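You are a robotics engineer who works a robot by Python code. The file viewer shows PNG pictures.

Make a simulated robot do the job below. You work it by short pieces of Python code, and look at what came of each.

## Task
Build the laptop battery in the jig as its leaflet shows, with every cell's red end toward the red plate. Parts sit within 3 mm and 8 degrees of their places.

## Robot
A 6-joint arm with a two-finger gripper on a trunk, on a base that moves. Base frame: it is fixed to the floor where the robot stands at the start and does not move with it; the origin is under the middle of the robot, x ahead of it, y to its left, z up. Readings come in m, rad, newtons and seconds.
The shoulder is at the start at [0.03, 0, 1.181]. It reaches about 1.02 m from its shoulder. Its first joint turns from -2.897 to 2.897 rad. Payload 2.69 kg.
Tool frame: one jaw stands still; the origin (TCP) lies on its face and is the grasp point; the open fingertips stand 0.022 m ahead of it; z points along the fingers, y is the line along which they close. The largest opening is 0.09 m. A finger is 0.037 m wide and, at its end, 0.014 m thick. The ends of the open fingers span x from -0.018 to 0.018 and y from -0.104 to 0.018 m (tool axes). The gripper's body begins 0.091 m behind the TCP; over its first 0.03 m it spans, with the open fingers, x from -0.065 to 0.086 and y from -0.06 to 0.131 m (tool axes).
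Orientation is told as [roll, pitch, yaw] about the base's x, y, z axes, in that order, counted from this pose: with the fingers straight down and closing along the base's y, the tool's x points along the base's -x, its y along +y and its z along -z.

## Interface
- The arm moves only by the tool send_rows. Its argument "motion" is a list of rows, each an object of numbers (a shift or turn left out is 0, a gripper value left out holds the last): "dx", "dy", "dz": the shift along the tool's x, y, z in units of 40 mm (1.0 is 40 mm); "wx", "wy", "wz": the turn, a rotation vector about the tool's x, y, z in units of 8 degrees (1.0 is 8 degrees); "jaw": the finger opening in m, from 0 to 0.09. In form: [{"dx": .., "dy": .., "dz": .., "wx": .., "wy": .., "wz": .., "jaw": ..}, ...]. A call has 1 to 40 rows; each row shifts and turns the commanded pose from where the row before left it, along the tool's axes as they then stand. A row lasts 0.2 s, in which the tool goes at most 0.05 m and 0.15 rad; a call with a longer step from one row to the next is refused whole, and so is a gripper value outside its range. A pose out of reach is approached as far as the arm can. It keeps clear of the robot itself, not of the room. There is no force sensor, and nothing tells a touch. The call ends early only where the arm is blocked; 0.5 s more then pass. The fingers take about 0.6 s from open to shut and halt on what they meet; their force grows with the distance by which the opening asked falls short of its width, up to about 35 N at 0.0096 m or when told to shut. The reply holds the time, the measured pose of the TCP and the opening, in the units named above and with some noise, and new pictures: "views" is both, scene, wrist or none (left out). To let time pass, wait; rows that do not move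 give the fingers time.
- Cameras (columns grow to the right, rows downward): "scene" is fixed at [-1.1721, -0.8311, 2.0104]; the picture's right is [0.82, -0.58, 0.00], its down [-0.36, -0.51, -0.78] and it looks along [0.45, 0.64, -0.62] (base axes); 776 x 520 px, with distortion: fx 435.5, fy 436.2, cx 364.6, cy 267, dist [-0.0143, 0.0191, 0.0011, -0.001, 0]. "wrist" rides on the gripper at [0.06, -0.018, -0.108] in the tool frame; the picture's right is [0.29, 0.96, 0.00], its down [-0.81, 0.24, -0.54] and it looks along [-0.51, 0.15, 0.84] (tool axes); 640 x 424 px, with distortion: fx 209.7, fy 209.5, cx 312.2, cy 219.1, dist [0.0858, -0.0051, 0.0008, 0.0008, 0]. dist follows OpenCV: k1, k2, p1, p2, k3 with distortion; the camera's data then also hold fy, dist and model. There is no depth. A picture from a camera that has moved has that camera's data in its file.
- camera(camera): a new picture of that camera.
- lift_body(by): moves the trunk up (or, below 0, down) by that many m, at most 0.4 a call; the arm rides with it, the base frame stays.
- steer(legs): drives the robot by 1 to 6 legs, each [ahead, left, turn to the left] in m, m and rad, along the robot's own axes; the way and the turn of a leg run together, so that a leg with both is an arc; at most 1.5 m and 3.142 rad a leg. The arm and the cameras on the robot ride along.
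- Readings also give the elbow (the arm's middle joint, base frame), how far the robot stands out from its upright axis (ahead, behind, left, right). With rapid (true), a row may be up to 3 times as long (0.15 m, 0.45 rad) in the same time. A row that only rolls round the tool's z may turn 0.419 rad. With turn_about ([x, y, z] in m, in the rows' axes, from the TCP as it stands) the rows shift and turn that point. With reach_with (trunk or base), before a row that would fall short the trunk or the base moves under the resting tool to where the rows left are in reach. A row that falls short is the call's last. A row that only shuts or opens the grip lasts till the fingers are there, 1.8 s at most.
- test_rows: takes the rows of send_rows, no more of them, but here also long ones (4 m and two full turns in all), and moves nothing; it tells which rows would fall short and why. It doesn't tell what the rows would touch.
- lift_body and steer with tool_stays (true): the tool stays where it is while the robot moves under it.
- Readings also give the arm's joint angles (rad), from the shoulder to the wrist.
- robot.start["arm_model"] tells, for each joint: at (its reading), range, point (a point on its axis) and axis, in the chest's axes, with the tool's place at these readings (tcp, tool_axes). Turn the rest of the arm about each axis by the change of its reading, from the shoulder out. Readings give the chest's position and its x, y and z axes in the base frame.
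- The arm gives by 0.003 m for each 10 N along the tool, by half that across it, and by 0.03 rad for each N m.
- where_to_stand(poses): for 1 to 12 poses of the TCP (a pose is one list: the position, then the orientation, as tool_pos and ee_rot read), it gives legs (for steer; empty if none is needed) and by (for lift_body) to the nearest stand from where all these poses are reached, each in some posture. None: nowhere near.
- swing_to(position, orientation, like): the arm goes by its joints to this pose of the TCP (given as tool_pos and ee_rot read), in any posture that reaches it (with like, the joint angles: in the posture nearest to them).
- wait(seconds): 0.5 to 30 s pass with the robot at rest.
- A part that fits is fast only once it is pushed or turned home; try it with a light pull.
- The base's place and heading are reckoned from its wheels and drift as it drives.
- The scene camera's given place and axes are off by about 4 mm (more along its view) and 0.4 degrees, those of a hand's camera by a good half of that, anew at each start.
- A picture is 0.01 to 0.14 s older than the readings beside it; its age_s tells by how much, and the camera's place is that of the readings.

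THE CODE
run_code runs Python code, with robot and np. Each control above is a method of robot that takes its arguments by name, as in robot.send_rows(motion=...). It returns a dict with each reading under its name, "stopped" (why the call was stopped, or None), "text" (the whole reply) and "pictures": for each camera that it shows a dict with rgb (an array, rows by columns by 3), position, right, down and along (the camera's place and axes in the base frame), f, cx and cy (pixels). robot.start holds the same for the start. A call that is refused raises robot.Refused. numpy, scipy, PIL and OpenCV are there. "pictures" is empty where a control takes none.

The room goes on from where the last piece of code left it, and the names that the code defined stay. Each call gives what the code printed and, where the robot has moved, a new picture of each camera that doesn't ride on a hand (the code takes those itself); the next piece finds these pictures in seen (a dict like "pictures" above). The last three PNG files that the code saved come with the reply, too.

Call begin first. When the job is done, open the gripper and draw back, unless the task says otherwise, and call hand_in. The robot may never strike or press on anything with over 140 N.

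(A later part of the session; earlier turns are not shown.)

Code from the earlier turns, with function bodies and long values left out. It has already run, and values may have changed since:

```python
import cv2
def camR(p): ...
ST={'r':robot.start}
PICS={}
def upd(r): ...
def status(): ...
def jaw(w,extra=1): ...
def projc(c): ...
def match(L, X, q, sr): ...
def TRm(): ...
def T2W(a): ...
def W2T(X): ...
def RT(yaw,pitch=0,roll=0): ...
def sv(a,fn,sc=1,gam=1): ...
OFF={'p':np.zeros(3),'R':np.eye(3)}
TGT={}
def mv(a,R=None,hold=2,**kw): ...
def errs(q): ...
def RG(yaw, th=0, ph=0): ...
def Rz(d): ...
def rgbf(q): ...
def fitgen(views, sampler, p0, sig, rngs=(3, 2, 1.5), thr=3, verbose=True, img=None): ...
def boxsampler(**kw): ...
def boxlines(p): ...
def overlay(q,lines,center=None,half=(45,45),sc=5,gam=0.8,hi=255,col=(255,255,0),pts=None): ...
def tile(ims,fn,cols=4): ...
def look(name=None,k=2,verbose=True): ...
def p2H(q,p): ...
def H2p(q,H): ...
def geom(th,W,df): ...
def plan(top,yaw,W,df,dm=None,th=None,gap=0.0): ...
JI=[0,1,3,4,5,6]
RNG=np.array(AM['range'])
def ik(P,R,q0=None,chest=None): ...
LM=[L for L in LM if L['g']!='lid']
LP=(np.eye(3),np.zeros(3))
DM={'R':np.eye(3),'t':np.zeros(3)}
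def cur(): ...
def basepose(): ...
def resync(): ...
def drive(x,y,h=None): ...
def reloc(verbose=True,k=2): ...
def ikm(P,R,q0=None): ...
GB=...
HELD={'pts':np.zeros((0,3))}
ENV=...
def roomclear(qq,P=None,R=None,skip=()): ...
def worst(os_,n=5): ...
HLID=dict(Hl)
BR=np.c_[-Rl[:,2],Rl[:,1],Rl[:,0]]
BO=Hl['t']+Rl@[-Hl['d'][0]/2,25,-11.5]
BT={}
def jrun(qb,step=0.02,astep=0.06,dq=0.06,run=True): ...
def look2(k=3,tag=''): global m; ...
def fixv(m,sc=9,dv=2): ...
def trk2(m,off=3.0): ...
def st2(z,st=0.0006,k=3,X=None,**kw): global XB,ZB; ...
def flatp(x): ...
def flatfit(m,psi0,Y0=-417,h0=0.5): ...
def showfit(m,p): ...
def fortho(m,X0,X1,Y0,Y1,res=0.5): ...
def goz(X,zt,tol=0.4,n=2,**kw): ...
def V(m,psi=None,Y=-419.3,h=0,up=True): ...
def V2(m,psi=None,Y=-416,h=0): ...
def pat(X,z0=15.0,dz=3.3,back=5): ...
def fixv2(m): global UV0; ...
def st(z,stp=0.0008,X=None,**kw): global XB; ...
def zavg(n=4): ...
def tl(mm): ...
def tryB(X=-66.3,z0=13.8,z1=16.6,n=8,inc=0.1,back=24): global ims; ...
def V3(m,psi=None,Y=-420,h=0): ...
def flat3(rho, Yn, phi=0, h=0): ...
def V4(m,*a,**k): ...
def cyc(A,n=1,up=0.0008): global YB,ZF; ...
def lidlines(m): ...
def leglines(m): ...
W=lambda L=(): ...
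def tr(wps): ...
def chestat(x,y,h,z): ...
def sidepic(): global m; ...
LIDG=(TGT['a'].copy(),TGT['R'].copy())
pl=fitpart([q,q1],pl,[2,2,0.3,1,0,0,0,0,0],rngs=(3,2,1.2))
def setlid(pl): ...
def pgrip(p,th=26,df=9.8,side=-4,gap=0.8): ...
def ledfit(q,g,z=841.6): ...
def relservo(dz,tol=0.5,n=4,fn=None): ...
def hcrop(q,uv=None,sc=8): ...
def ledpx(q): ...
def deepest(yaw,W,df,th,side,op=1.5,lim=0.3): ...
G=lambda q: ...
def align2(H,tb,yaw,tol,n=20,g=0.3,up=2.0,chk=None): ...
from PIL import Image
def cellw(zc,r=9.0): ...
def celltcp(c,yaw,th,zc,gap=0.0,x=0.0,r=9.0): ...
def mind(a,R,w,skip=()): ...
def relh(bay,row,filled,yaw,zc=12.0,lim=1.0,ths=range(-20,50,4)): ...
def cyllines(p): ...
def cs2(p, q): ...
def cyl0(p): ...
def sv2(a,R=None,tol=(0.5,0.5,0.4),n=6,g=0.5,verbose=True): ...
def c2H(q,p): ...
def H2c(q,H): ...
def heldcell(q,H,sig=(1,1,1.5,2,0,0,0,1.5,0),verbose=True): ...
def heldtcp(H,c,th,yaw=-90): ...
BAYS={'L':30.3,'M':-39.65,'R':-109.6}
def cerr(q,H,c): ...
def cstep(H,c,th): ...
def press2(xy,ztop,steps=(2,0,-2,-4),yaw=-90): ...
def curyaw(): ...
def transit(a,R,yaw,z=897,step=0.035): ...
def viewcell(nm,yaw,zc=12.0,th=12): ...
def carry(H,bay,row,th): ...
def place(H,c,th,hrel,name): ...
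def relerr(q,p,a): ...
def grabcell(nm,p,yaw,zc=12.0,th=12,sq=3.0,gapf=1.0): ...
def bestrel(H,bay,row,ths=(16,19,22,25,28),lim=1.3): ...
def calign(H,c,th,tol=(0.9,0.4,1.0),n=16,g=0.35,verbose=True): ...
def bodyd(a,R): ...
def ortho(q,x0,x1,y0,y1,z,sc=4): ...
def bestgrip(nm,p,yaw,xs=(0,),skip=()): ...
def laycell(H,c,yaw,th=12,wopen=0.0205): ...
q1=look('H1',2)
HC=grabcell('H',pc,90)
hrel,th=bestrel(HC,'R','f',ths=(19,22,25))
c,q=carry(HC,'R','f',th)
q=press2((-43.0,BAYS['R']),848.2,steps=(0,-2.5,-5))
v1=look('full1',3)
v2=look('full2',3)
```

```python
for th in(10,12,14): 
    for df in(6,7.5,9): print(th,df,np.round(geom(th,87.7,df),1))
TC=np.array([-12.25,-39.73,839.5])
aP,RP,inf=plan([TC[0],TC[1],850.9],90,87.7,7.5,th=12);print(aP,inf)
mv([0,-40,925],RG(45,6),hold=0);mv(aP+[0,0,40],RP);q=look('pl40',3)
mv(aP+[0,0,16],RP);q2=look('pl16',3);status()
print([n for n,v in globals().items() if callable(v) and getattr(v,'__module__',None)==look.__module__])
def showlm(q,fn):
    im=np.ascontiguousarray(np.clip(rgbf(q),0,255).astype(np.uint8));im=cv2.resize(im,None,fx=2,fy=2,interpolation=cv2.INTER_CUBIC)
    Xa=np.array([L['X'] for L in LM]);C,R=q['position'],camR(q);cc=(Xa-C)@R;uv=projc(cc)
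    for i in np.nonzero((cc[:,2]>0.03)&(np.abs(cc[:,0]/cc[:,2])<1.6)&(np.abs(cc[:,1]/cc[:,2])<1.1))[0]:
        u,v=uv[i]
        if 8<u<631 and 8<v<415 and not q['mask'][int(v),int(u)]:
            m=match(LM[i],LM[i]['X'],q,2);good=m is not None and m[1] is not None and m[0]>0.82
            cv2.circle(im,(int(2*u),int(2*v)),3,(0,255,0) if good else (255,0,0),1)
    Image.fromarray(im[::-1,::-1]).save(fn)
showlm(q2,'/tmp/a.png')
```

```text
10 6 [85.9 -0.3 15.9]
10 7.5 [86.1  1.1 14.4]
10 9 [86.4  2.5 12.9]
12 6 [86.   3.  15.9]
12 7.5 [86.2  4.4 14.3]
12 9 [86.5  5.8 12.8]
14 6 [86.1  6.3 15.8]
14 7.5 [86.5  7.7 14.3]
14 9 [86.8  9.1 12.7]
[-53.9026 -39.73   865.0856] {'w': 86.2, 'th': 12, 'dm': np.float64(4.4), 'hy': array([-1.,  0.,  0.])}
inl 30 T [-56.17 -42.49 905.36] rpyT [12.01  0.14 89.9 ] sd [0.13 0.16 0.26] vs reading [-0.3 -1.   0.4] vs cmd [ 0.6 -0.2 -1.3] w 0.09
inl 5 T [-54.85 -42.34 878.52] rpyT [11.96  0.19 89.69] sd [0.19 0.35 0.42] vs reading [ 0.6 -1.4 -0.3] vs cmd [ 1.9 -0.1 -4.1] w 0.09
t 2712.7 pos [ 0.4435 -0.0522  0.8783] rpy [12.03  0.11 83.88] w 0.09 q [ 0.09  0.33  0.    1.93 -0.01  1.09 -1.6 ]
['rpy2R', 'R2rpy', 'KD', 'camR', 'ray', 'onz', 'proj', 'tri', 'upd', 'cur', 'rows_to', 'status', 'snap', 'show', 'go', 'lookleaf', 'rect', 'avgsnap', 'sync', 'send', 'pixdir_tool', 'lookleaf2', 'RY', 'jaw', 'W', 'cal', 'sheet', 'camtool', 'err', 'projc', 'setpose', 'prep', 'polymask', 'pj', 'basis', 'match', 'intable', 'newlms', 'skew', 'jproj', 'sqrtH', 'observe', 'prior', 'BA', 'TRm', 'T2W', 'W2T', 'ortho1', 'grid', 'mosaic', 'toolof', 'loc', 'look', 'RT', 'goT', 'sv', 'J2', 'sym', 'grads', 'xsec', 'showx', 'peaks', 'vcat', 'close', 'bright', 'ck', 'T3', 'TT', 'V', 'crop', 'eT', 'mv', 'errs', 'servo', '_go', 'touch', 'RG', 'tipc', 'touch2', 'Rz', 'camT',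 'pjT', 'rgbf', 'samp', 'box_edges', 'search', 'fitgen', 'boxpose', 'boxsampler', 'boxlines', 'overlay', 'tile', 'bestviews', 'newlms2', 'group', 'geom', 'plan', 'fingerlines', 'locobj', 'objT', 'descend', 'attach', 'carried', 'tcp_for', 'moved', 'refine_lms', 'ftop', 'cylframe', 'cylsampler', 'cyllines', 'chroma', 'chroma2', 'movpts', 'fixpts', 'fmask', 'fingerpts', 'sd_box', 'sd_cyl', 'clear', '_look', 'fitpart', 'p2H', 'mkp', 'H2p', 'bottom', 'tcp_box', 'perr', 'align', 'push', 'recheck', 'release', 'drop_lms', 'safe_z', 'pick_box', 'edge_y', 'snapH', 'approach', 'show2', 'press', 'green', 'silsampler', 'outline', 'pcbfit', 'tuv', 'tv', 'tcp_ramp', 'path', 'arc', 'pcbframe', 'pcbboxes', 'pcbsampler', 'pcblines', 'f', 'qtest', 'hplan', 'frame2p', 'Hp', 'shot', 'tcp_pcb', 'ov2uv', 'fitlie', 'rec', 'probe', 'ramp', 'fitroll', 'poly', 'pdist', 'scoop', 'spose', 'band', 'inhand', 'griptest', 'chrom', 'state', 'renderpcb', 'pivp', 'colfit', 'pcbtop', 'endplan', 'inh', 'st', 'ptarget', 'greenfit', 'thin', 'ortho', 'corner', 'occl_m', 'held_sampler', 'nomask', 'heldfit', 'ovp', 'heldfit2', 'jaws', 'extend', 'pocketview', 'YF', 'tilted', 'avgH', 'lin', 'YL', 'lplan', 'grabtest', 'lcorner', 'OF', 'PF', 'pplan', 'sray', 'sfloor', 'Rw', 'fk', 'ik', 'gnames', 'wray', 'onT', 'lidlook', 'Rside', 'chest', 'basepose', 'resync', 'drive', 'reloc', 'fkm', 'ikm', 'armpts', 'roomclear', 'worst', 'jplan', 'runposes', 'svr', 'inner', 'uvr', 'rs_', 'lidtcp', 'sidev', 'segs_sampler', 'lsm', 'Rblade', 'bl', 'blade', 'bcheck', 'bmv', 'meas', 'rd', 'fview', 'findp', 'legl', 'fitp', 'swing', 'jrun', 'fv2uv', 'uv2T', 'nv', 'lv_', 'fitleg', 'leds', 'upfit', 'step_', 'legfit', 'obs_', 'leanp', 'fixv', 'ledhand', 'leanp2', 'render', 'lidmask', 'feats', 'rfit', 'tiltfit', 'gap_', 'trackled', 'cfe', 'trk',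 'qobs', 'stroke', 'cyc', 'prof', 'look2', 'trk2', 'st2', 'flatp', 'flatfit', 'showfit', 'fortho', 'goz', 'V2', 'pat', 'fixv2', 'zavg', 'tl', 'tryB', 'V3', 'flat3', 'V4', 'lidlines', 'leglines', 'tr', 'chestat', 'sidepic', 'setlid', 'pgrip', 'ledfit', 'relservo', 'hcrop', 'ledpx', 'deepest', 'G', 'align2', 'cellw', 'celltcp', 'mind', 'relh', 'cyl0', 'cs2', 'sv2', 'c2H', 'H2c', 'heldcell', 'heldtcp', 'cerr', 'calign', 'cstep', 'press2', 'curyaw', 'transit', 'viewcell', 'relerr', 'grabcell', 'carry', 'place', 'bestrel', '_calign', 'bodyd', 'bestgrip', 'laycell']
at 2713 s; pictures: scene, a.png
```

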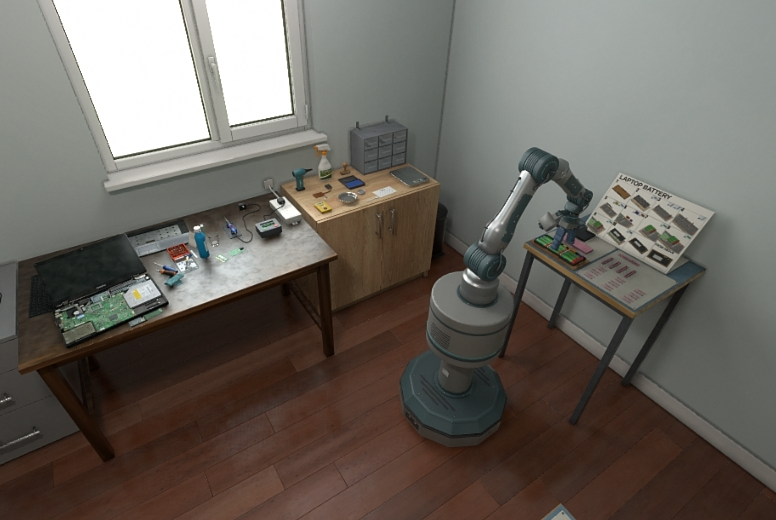

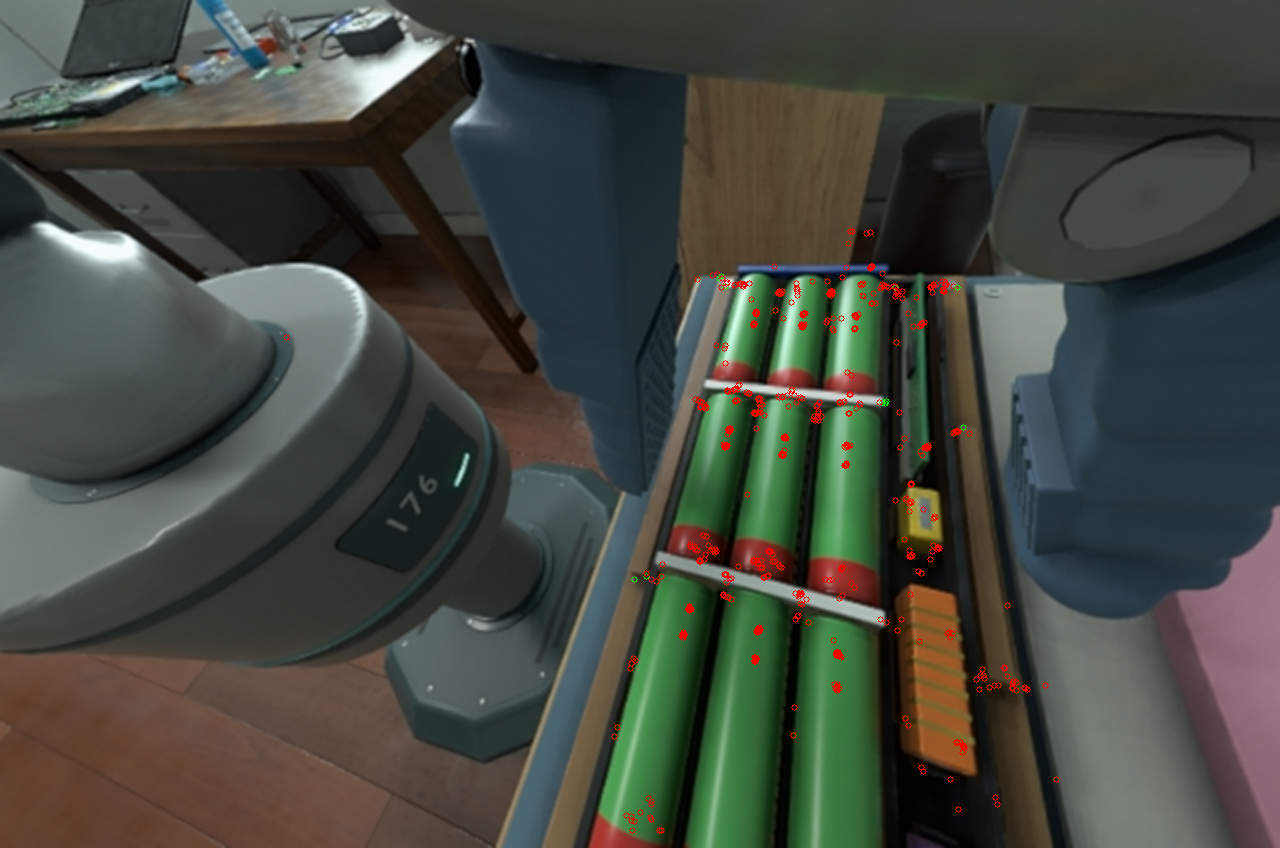

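```python
mv(aP+[30,0,75],RP,hold=0);mv([20,20,960],RT(0))
def Rlid(zyaw,up,pitch=0):
    z=Rz(zyaw)@[np.cos(np.radians(pitch)),0,-np.sin(np.radians(pitch))];x0=np.cross([0,0,1. if up else -1.],z);x0/=np.linalg.norm(x0);y=np.cross(z,x0);return TRm()@np.c_[x0,y,z]
aG=np.array([194.5,136,822.3])
for b in[(0.15,0.40),(0.2,0.45),(0.245,0.45),(0.2,0.35)]:
  for cz in(1.0,1.1):
    ch=chestat(b[0],b[1],-0.012,cz);o=[]
    for a_,R_,q0 in[(aG+[0,90,0],Rlid(-89,0),[0,1,0,1.6,-1.4,1.6,1.0]),(aG,Rlid(-89,0),[0,1,0,1.6,-1.4,1.6,1.0]),(aG+[0,0,90],Rlid(-89,0),[0,1,0,1.6,-1.4,1.6,1.0]),(aG+[-15,0,14],Rlid(-90,1),[0,1,0,1.6,-1.4,1.6,-2.1]),(aG+[-15,80,10],Rlid(-90,1),[0,1,0,1.6,-1.4,1.6,-2.1])]:
        qq,e=ik(T2W(a_),R_,np.array(q0),ch);o.append(str(qq[JI].round(2))+('' if e<1e-3 else '!%.3f'%e))
    print(b,cz,*o,sep='\n    ')
```

```text
(0.15, 0.4)
    1.0
    [-0.1   1.07  1.71 -1.44  1.62  1.22]
    [ 0.06  1.07  1.74 -1.6   1.56  1.23]
    [ 0.06  0.87  1.81 -1.6   1.56  1.12]
    [ 0.06  1.03  1.79 -1.58  1.57 -1.9 ]
    [-0.09  1.04  1.77 -1.44  1.62 -1.9 ]
(0.15, 0.4)
    1.1
    [-0.11  1.3   1.56 -1.44  1.61  1.29]
    [ 0.06  1.3   1.59 -1.6   1.56  1.31]
    [ 0.06  1.09  1.72 -1.6   1.56  1.24]
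    [ 0.06  1.25  1.65 -1.58  1.57 -1.81]
    [-0.09  1.27  1.62 -1.44  1.6  -1.82]
(0.2, 0.45)
    1.0
    [-0.01  1.02  1.89 -1.53  1.58  1.34]
    [ 0.17  1.03  1.88 -1.71  1.54  1.34]
    [ 0.17  0.82  1.96 -1.7   1.52  1.21]
    [ 0.17  0.99  1.93 -1.69  1.54 -1.8 ]
    [ 0.01  0.99  1.94 -1.53  1.58 -1.78]
(0.2, 0.45)
    1.1
    [-0.01  1.26  1.74 -1.53  1.58  1.43]
    [ 0.17  1.26  1.73 -1.71  1.55  1.42]
    [ 0.17  1.05  1.87 -1.71  1.54  1.35]
    [ 0.17  1.22  1.79 -1.69  1.55 -1.7 ]
    [ 0.01  1.23  1.79 -1.53  1.57 -1.69]
(0.245, 0.45)
    1.0
    [-0.01  0.99  2.03 -1.53  1.57  1.45]
    [ 0.19  1.    2.02 -1.73  1.55  1.44]
    [ 0.19  0.78  2.1  -1.72  1.53  1.31]
    [ 0.19  0.95  2.07 -1.71  1.55 -1.69]
    [ 0.01  0.96  2.07 -1.53  1.57 -1.68]
(0.245, 0.45)
    1.1
    [-0.01  1.24  1.88 -1.53  1.57  1.55]
    [ 0.19  1.24  1.87 -1.73  1.56  1.54]
    [ 0.19  1.02  2.01 -1.73  1.55  1.46]
    [ 0.19  1.2   1.92 -1.71  1.57 -1.59]
    [ 0.01  1.21  1.93 -1.53  1.57 -1.57]
(0.2, 0.35)
    1.0
    [-0.21  1.03  1.86 -1.33  1.63  1.33]
    [-0.03  1.02  1.91 -1.51  1.58  1.36]
    [-0.03  0.81  1.99 -1.51  1.59  1.23]
    [-0.04  0.98  1.96 -1.49  1.59 -1.78]
    [-0.2   1.    1.91 -1.33  1.63 -1.8 ]
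(0.2, 0.35)
    1.1
    [-0.21  1.27  1.71 -1.33  1.61  1.41]
    [-0.03  1.26  1.76 -1.5   1.58  1.44]
    [-0.03  1.04  1.9  -1.51  1.58  1.37]
    [-0.04  1.22  1.82 -1.49  1.58 -1.68]
    [-0.2   1.23  1.77 -1.32  1.6  -1.71]
at 2717 s; pictures: scene
```

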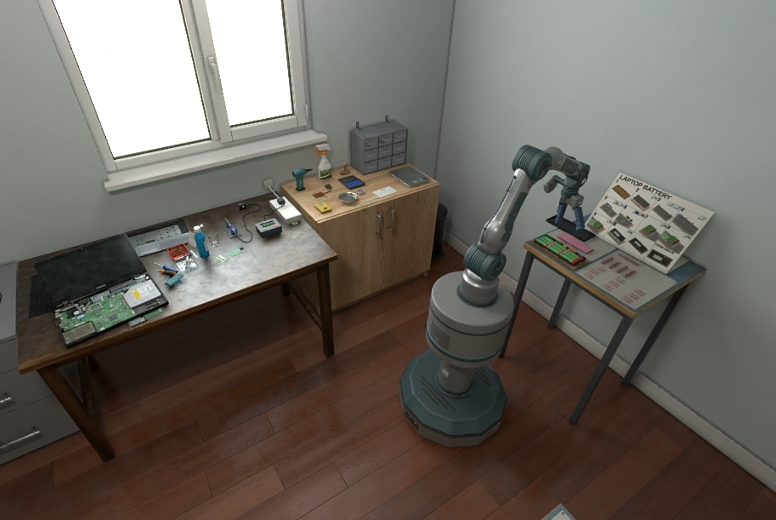

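```python
print(basepose());upd(robot.lift_body(by=0.05));resync()
drive(0.03,0.28);drive(0.15,0.40)
status();print(W2T(cur()[0]),ST['r']['chest position'])
qq,e=ikm(T2W([70,30,950]),RT(-30));print(qq.round(2),e,worst([roomclear(qq)]))
```

```text
[-0.0206  0.0094 -0.0141]
base [ 0.031  0.281 -0.028] None
base [ 0.15   0.394 -0.025] None
t 2721.8 pos [0.7107 0.3746 1.0084] rpy [-0.29  0.06 -6.53] w 0.09 q [-0.03  0.28  0.    1.74 -0.    1.12  0.08]
[ 167.3016  410.5692 1008.9241] [0.1725, 0.3942, 0.9956]
[ 0.74  0.42  0.    1.71  0.    1.02 -0.18] 1.2706622598586031e-14 [('hand-tray', 82), ('hand-leaf', 87), ('hand-lid', 102), ('hand-top', 105), ('arm-leaf', 107)]
at 2722 s; pictures: scene
```

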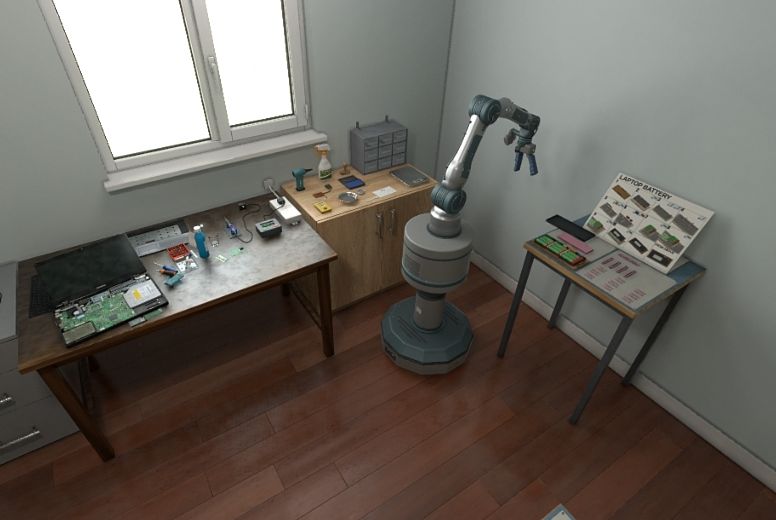

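```python
jaw(0.032)
jrun(qq);reloc();reloc()
mv([40,10,930],RT(-60));reloc()
ds=[]
for a_,R_ in[([40,10,930],RT(-60)),([60,30,915],RG(-80,10)),([90,40,925],RT(-20))]:
    mv(a_,R_);q=look(None,2);ds.append(q['P']-q['tp'])
DM['t']=DM['t']+np.mean(ds,0);resync();print(np.mean(ds,0),basepose())
q=look('lid0',3)
def lidl(pl): return boxlines(pl)
tile([overlay(q,lidl(pl),center=pl[:3],half=(200,90),sc=4)],'/tmp/a.png',1)
```

```text
[('hand-leaf', 78), ('arm-leaf', 79), ('hand-tray', 82), ('hand-lid', 97), ('hand-top', 106)]
t 2729.9 pos [0.577  0.0018 0.9477] rpy [  0.29  -0.11 -35.92] w 0.0326 q [ 0.74  0.42  0.    1.71  0.    1.01 -0.18]
reloc inl 62 shift mm [ -6.  -12.2   2.3] rot [-0.33 -0.15 -0.59]
reloc inl 72 shift mm [ 0.  -0.1  2.3] rot [-0.32 -0.15  0.01]
reloc inl 65 shift mm [0.3 0.5 1.7] rot [-0.37 -0.16  0.06]
inl 66 T [ 40.54   8.24 929.11] rpyT [  0.09  -0.09 -59.74] sd [0.11 0.12 0.2 ] vs reading [ 0.  -2.6 -0.6] vs cmd [ 0.5 -1.8 -0.9] w 0.0326
inl 84 T [ 60.75  29.61 915.18] rpyT [  9.74  -0.25 -80.04] sd [0.09 0.09 0.19] vs reading [ 1.1 -2.8 -0.2] vs cmd [ 0.8 -0.4  0.2] w 0.0326
inl 94 T [ 90.14  37.96 924.56] rpyT [  0.04   0.15 -19.62] sd [0.08 0.06 0.08] vs reading [-0.8 -1.5 -0.5] vs cmd [ 0.1 -2.  -0.4] w 0.0326
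[ 0.0001 -0.0023 -0.0004] [ 0.1518  0.3995 -0.0161]
inl 93 T [ 90.15  37.9  924.57] rpyT [  0.04   0.16 -19.61] sd [0.08 0.07 0.08] vs reading [-0.9  0.7 -0. ] vs cmd [-0.9  0.7 -0. ] w 0.0326
at 2736 s; pictures: scene, a.png
```

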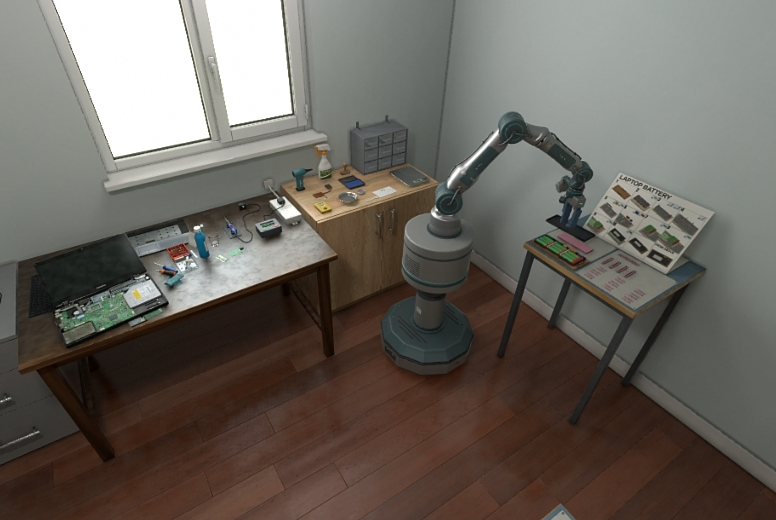

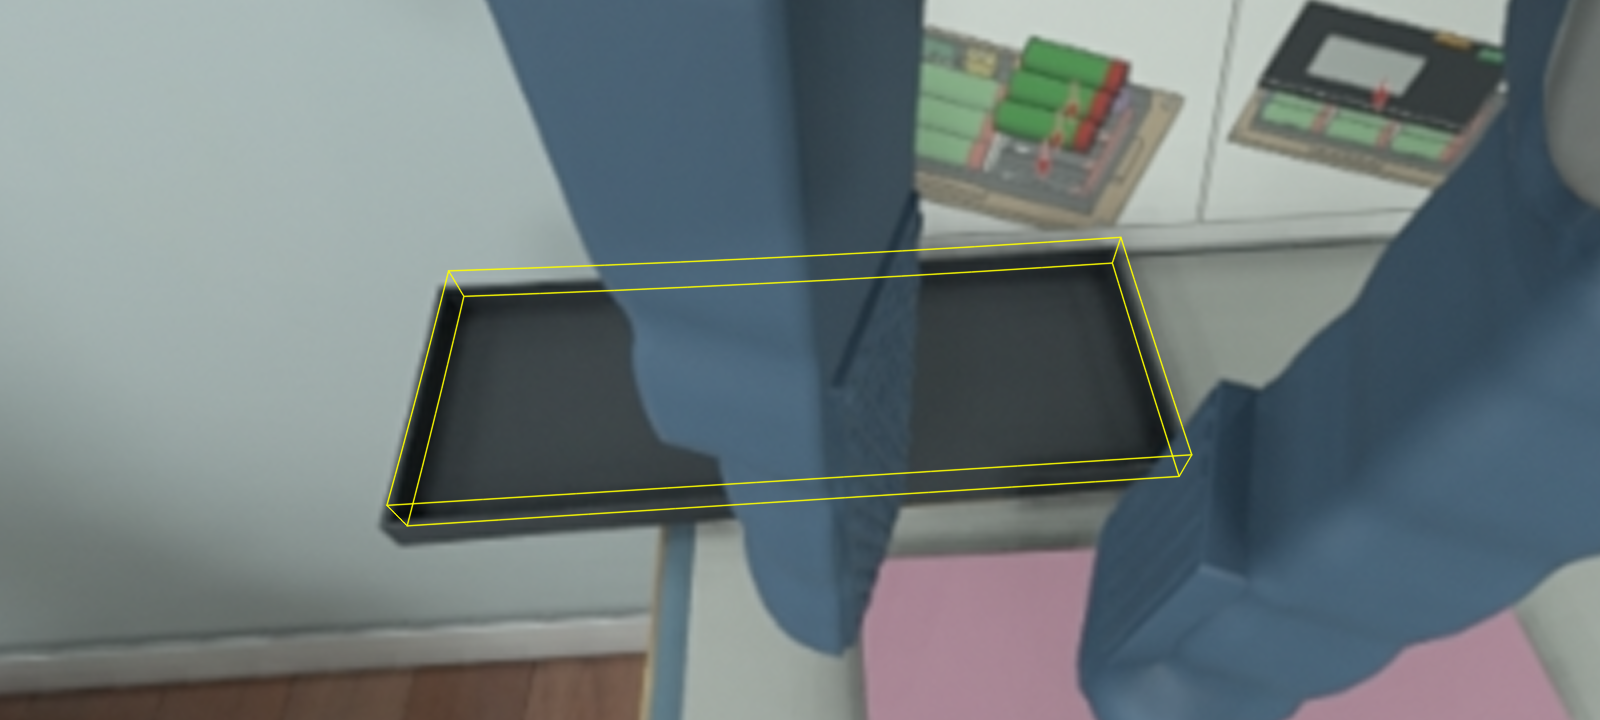

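```python
p0=pl.copy();p0[0]-=4.5;p0[1]+=0.8;p0[2]=834.4
ims=[]
for vn in('now','LA2','bayL','full2','lid0'):
    v=PICS[vn]
    p_=fitgen([v],boxsampler(which='all',trim=2,ds=3),p0,[4,4,0,2,0,0,0,0,0],rngs=(4,2,1.2))
vs=[PICS[k] for k in('now','LA2','bayL','full2','lid0')]
pl2=fitgen(vs,boxsampler(which='all',trim=2,ds=3),p0,[4,4,1,2,0,0,0,0,0],rngs=(4,2,1.2))
tile([overlay(v,lidl(pl2),center=pl2[:3],half=(120,120),sc=3) for v in (vs[0],vs[1],vs[2],vs[4])],'/tmp/a.png',2)
```

```text
fit [191.21  58.1  834.4   92.05 219.7   87.7   11.3    0.     0.  ] sd [0.1  0.09 0.   0.07 0.   0.   0.   0.   0.  ] n 152 med 0.57
fit [191.53  58.7  834.4   92.18 219.7   87.7   11.3    0.     0.  ] sd [0.09 0.03 0.   0.05 0.   0.   0.   0.   0.  ] n 125 med 0.41
fit [191.68  58.22 834.4   92.13 219.7   87.7   11.3    0.     0.  ] sd [0.06 0.09 0.   0.05 0.   0.   0.   0.   0.  ] n 88 med 0.38
fit [192.07  57.87 834.4   92.13 219.7   87.7   11.3    0.     0.  ] sd [0.18 0.08 0.   0.12 0.   0.   0.   0.   0.  ] n 105 med 0.57
fit [191.72  58.53 834.4   92.01 219.7   87.7   11.3    0.     0.  ] sd [0.1  0.07 0.   0.07 0.   0.   0.   0.   0.  ] n 88 med 0.38
fit [191.64  58.47 834.35  92.04 219.7   87.7   11.3    0.     0.  ] sd [0.06 0.04 0.04 0.03 0.   0.   0.   0.   0.  ] n 547 med 0.61
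at 2736 s; pictures: a.png
```

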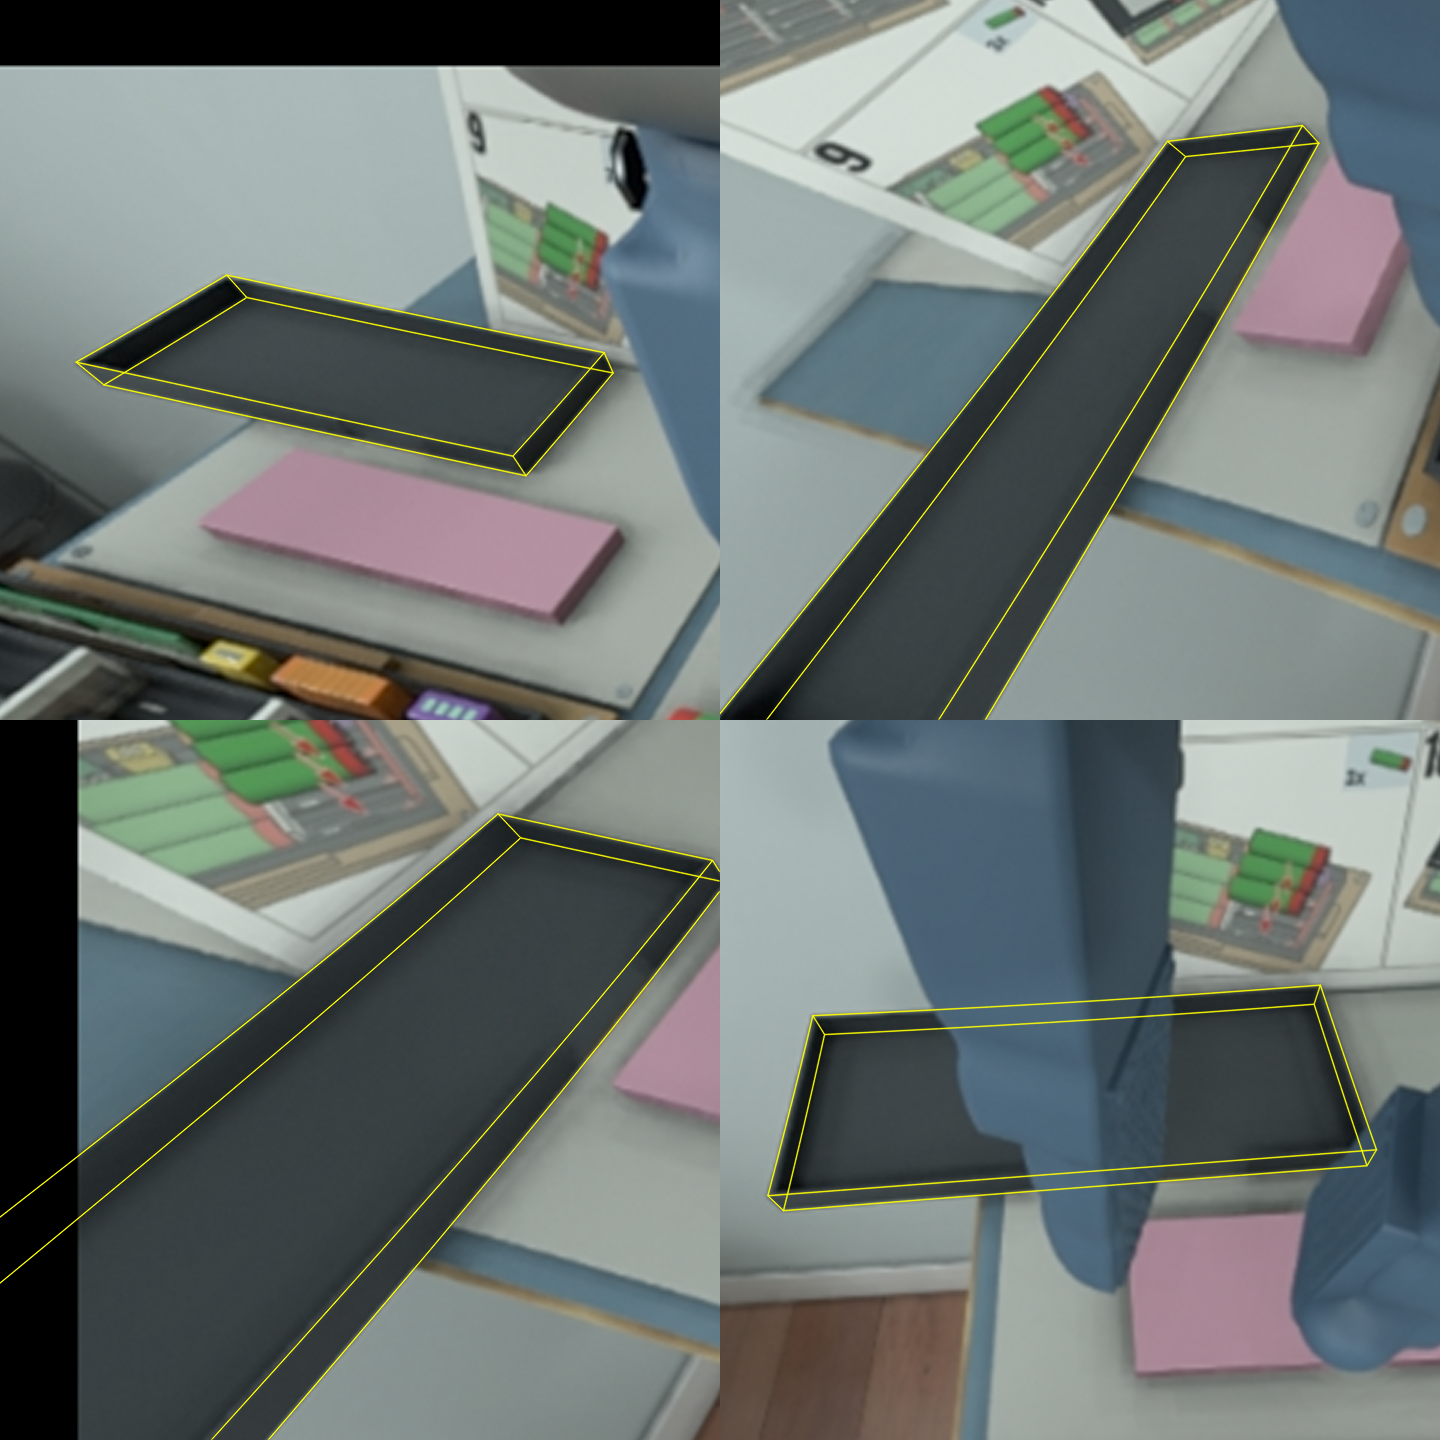

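```python
pl=pl2.copy();setlid(pl);ENV['lid']=np.array([191.6,58.5,836,2.0,90,222,13.])
ax=Rz(pl[3])@[1,0,0];aG=np.r_[(pl[:3]+ax*(109.85-29))[:2],822.25];RGd=Rlid(pl[3]-180,0);print(aG)
mv([100,150,990],RT(-20))
q1_,e=ikm(T2W(aG+ax*110+[0,0,130]),RGd,np.array([0,1,0,1.6,-1.4,1.6,1.0]));print(q1_.round(2),e)
jrun(q1_,run=False)
```

```text
[188.7699 139.2677 822.25  ]
[-0.15  0.77  0.    1.87 -1.43  1.65  1.07] 4.95206350503357e-13
[('hand-lid', 81), ('hand-top', 103), ('hand-tray', 108), ('hand-leaf', 108), ('arm-leaf', 122)]
at 2737 s; pictures: scene
```

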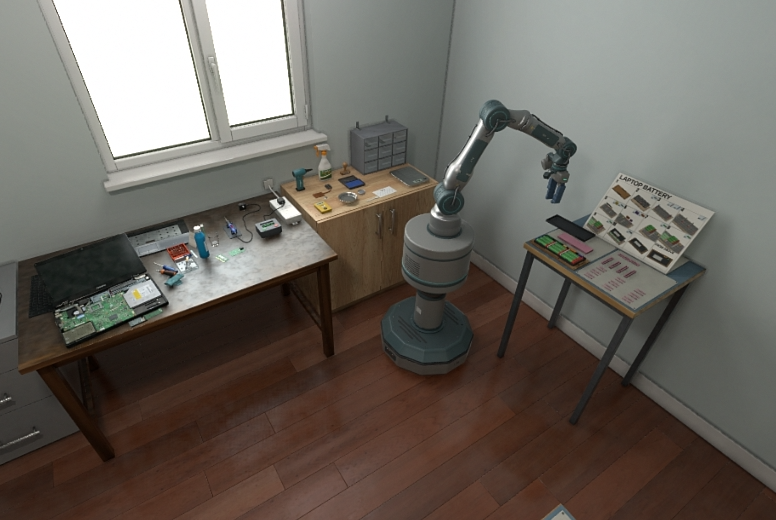

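```python
jrun(q1_)
mv(aG+ax*110+[0,0,60],RGd);qa=look('s60',2)
mv(aG+ax*75+[0,0,-4.5],RGd,step=0.02);qb=look('s0',2);status()
def sidefit(q,p,sig=(3,3,2,0.3,0,0,0,0,0),rngs=(5,2.5,1.3)):
    return fitgen([q],boxsampler(which='all',trim=2,ds=3),p,sig,rngs=rngs)
pa=sidefit(qa,pl);pb=sidefit(qb,pl)
def sideim(q,lines,sc=2):
    return np.ascontiguousarray(np.rot90(overlay(q,lines,center=W2T(q['position']+0.2*np.array(q['along'])),half=(300,200),sc=sc,gam=0.7),1))
tile([sideim(qa,lidl(pl)),sideim(qb,lidl(pl))],'/tmp/a.png',2)
```

```text
[('hand-lid', 81), ('hand-top', 103), ('hand-tray', 108), ('hand-leaf', 108), ('arm-leaf', 122)]
t 2748.6 pos [0.71   0.2014 0.9478] rpy [-89.9    0.17  -3.9 ] w 0.0326 q [-0.15  0.77  0.    1.87 -1.43  1.64  1.07]
inl 0 T [183.69 251.63 883.46] rpyT [-90.26  -0.24   1.94] sd [0.72 0.71 0.72] vs reading [-0.2 -0.1  0.1] vs cmd [-1.2  2.4  1.2] w 0.0326
inl 0 T [186.29 216.93 817.78] rpyT [-90.19  -0.18   1.89] sd [0.72 0.71 0.72] vs reading [-0.1 -0.4  0.3] vs cmd [0.2 2.7 0. ] w 0.0326
t 2750.9 pos [0.7063 0.1698 0.8174] rpy [-90.18  -0.23  -4.41] w 0.0326 q [-0.09  1.05  0.    1.78 -1.47  1.61  1.27]
fit [190.71  57.61 835.74  92.2  219.7   87.7   11.3    0.     0.  ] sd [0.1  0.51 0.17 0.05 0.   0.   0.   0.   0.  ] n 135 med 0.31
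fit [191.75  58.22 835.84  92.3  219.7   87.7   11.3    0.     0.  ] sd [0.13 0.38 0.04 0.07 0.   0.   0.   0.   0.  ] n 109 med 0.32
at 2751 s; pictures: scene, a.png
```

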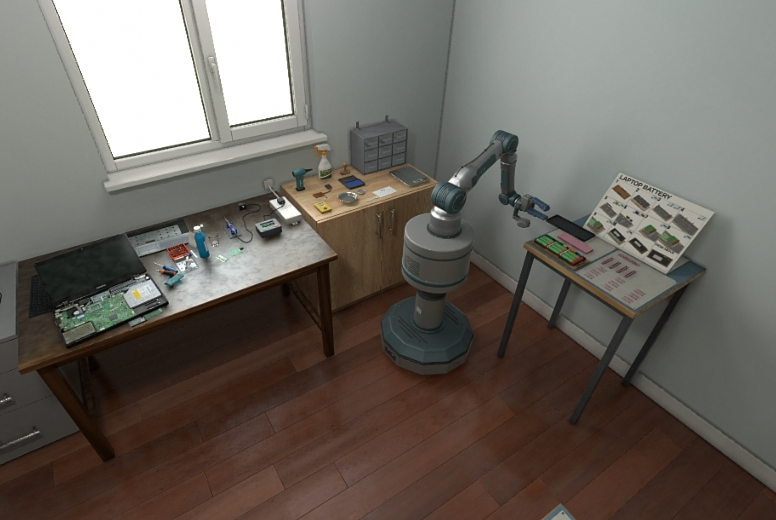

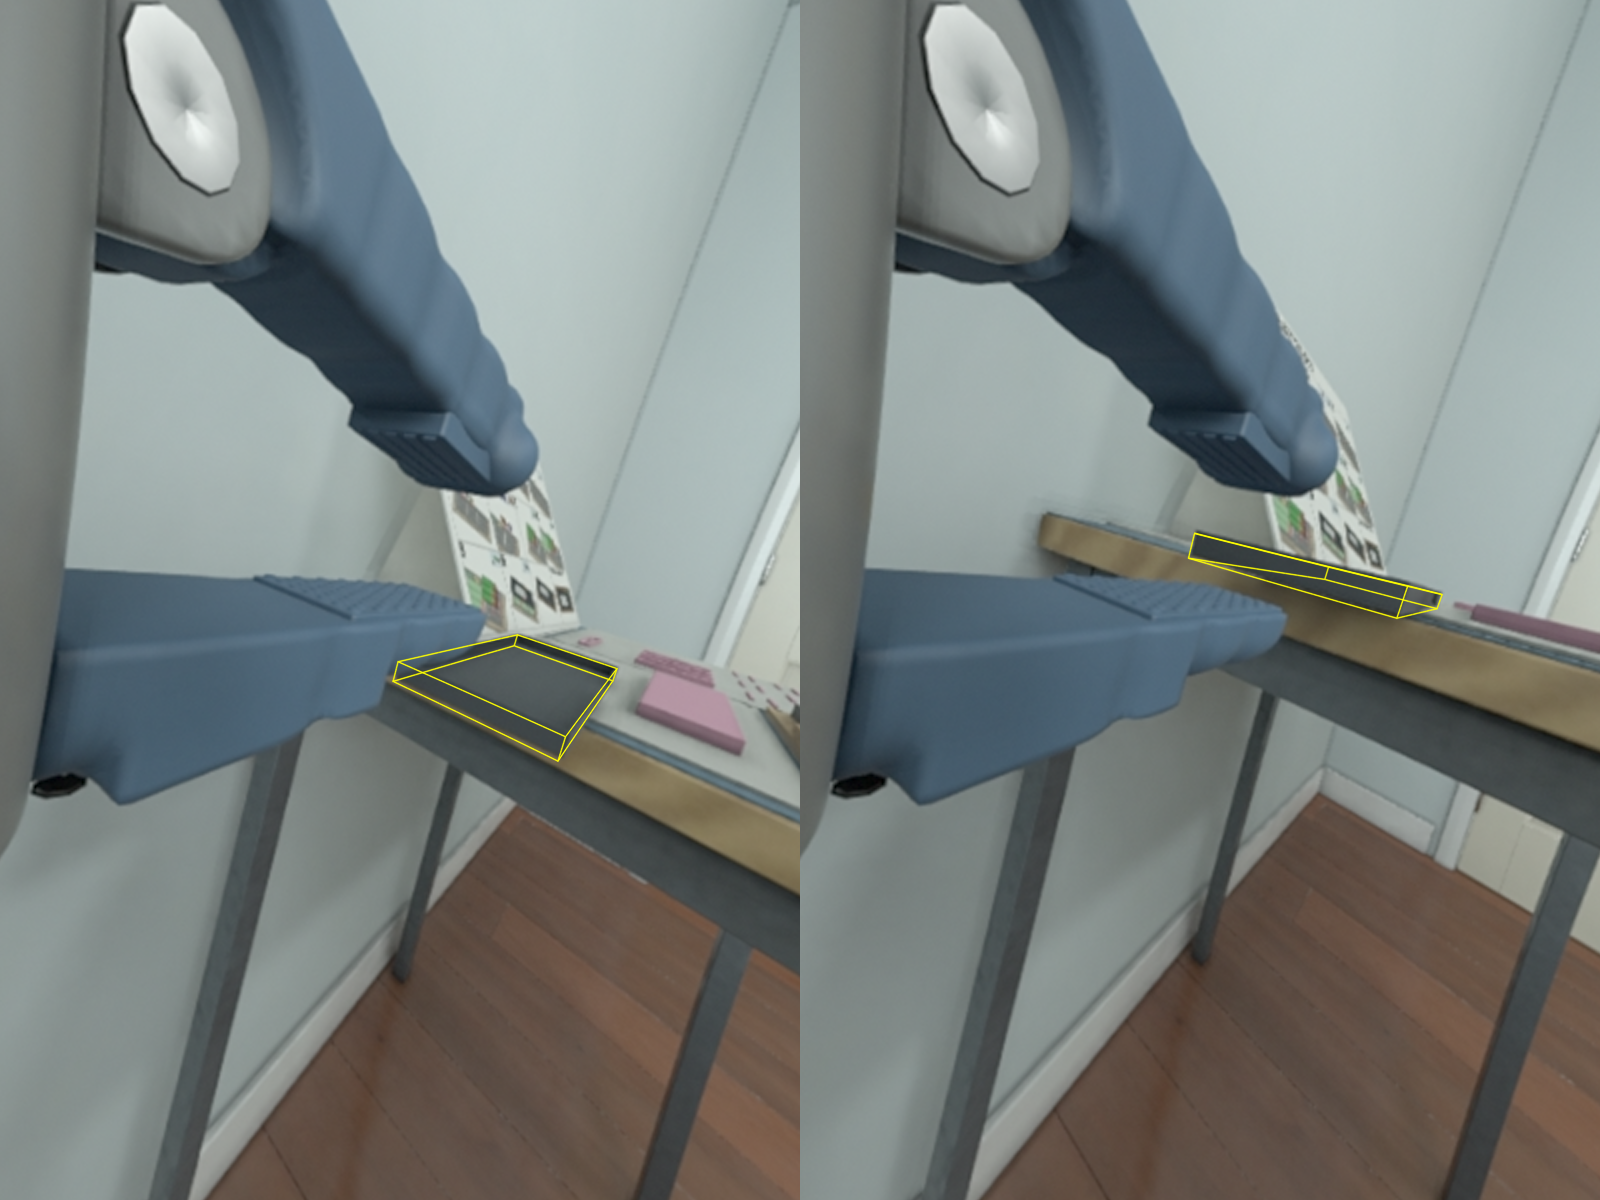

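```python
def sideerr(q,p=None):
    p_=sidefit(q,pl if p is None else p,sig=(3,3,2,0.3,0,0,0,0,0),rngs=(4,2,1.3));e,er=errs(q);e=e-(p_[:3]-pl[:3]);print('   true err',e.round(2),er.round(2));return e,p_
e,pb=sideerr(qb);OFF['p']=OFF['p']-TRm()@e*1e-3
mv(aG+ax*35+[0,0,-4.5],RGd,step=0.01);q=look(None,2,False);e,pb=sideerr(q,pb)
assert np.abs(e).max()<2.5
mv(aG+[0,0,-4.0],RGd,step=0.008);q1=look(None,2,False);e,pb=sideerr(q1,pb)
OFF['p']=OFF['p']-0.6*TRm()@e*1e-3
mv(aG+[0,0,-0.3],RGd,step=0.004);q=look(None,2,False);e,pb=sideerr(q,pb)
tile([sideim(q1,lidl(pb))[300:900],sideim(q,lidl(pb))[300:900]],'/tmp/a.png',2)
```

```text
fit [191.75  58.2  835.85  92.3  219.7   87.7   11.3    0.     0.  ] sd [0.13 0.38 0.04 0.07 0.   0.   0.   0.   0.  ] n 109 med 0.32
   true err [ 0.09  2.98 -1.46] [-0.19 -0.18 -0.15]
fit [191.67  57.8  835.62  92.23 219.7   87.7   11.3    0.     0.  ] sd [0.11 0.24 0.03 0.06 0.   0.   0.   0.   0.  ] n 109 med 0.48
   true err [ 0.21 -3.58 -0.29] [-0.03 -0.2  -0.17]
Traceback (most recent call last):
  File "code426", line 5, in <module>
    assert np.abs(e).max()<2.5
           ^^^^^^^^^^^^^^^^^^^
AssertionError
at 2752 s; pictures: scene
```

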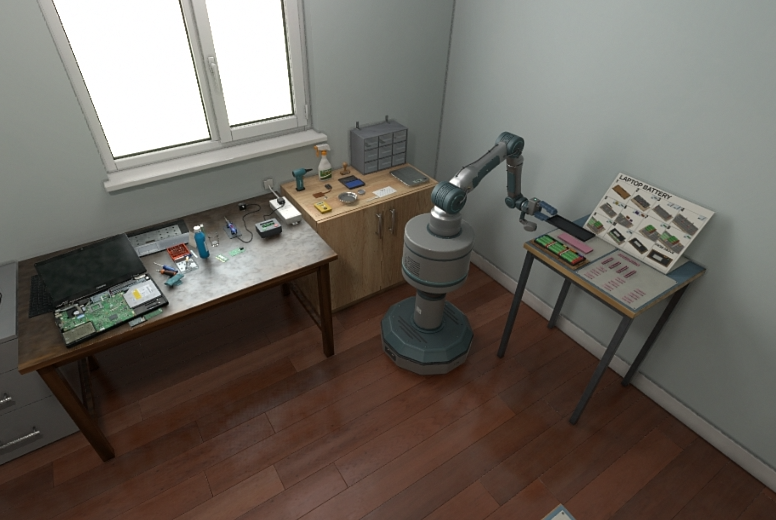

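```python
OFF['p']=OFF['p']-TRm()@np.array([0,-3.3,0])*1e-3
mv(aG+[0,0,-4.0],RGd,step=0.008);q1=look(None,2,False);e,pb=sideerr(q1,pb)
assert abs(e[2])<2 and abs(e[1])<5
OFF['p']=OFF['p']-0.6*TRm()@(e*[1,0,1])*1e-3
mv(aG+[0,0,-0.5],RGd,step=0.004);q=look(None,2,False);e,pb=sideerr(q,pb)
tile([sideim(q1,lidl(pb))[300:900],sideim(q,lidl(pb))[300:900]],'/tmp/a.png',2)
```

```text
fit [191.16  62.68 836.35  92.4  219.7   87.7   11.3    0.     0.  ] sd [0.1  0.33 0.03 0.05 0.   0.   0.   0.   0.  ] n 142 med 0.47
   true err [-0.15 -3.   -0.02] [-0.1  -0.18 -0.06]
fit [191.34  60.21 836.53  92.26 219.7   87.7   11.3    0.     0.  ] sd [0.09 0.21 0.04 0.04 0.   0.   0.   0.   0.  ] n 140 med 0.66
   true err [-0.84 -1.45 -0.15] [-0.06 -0.2  -0.15]
at 2755 s; pictures: scene, a.png
```

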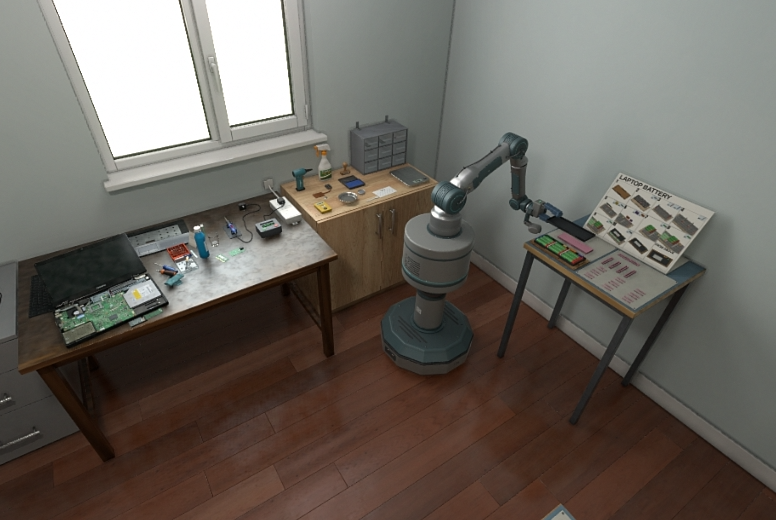

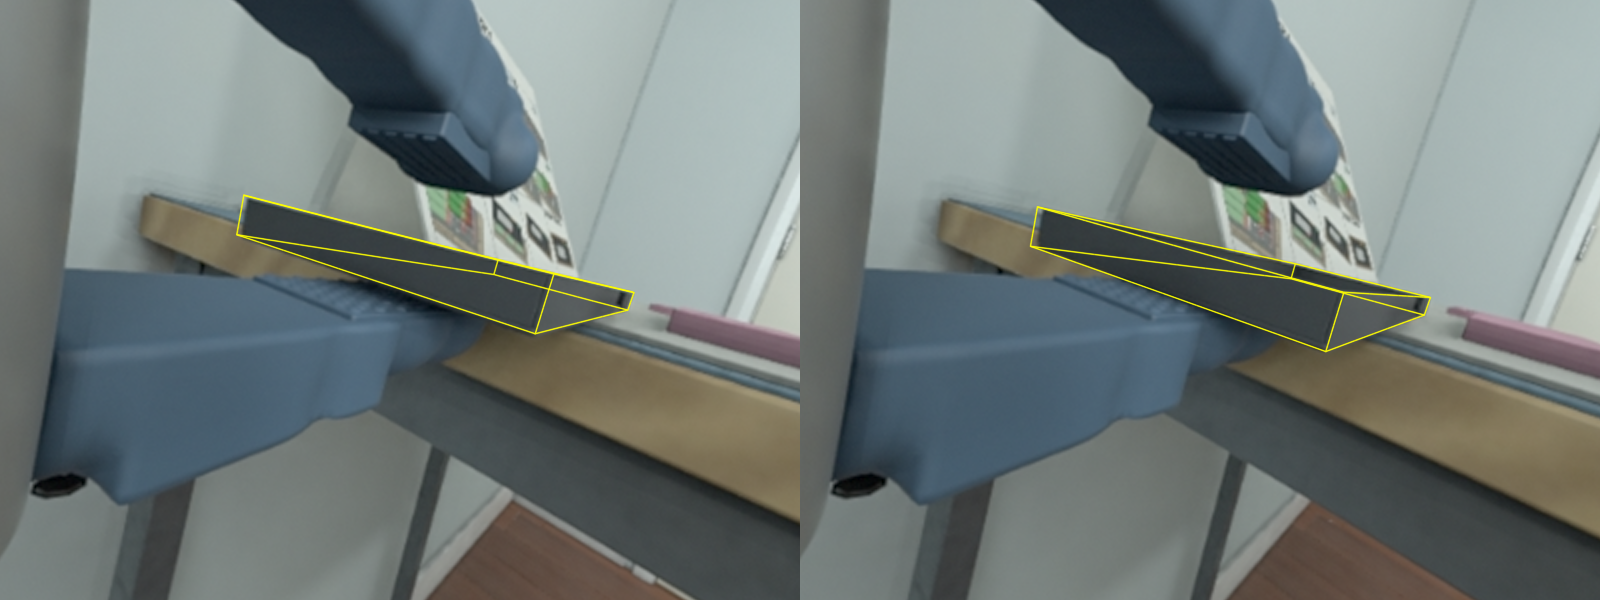

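```python
for w_ in(0.02,0.01,0.0): print(jaw(w_,1))
q0=look(None,2,False);e,pb=sideerr(q0,pb);HL=p2H(q0,pb)
mv(TGT['a']+[0,0,12],step=0.004);q=look(None,2,False)
p_=sidefit(q,H2p(q,HL),sig=(2,2,2,1,0,0,0,1,1),rngs=(3,1.5));HL1=p2H(q,p_);print(HL['t'].round(1),HL1['t'].round(1),q['jaw'])
tile([sideim(q0,lidl(pb))[300:900],sideim(q,lidl(H2p(q,HL)))[300:900]],'/tmp/a.png',2)
```

```text
0.0203
0.0104
0.0019
fit [191.55  59.73 836.17  92.39 219.7   87.7   11.3    0.     0.  ] sd [0.12 0.16 0.05 0.05 0.   0.   0.   0.   0.  ] n 102 med 1.24
   true err [-1.65  0.16 -0.16] [-0.47 -0.21 -0.06]
fit [192.42  59.07 847.12  92.32 219.7   87.7   11.3   -0.05  -0.04] sd [0.1  0.16 0.05 0.05 0.   0.   0.   0.07 0.03] n 105 med 0.51
[ -1.8 -12.1  81.2] [ -1.5 -12.1  81.1] 0.0019
at 2758 s; pictures: scene, a.png
```

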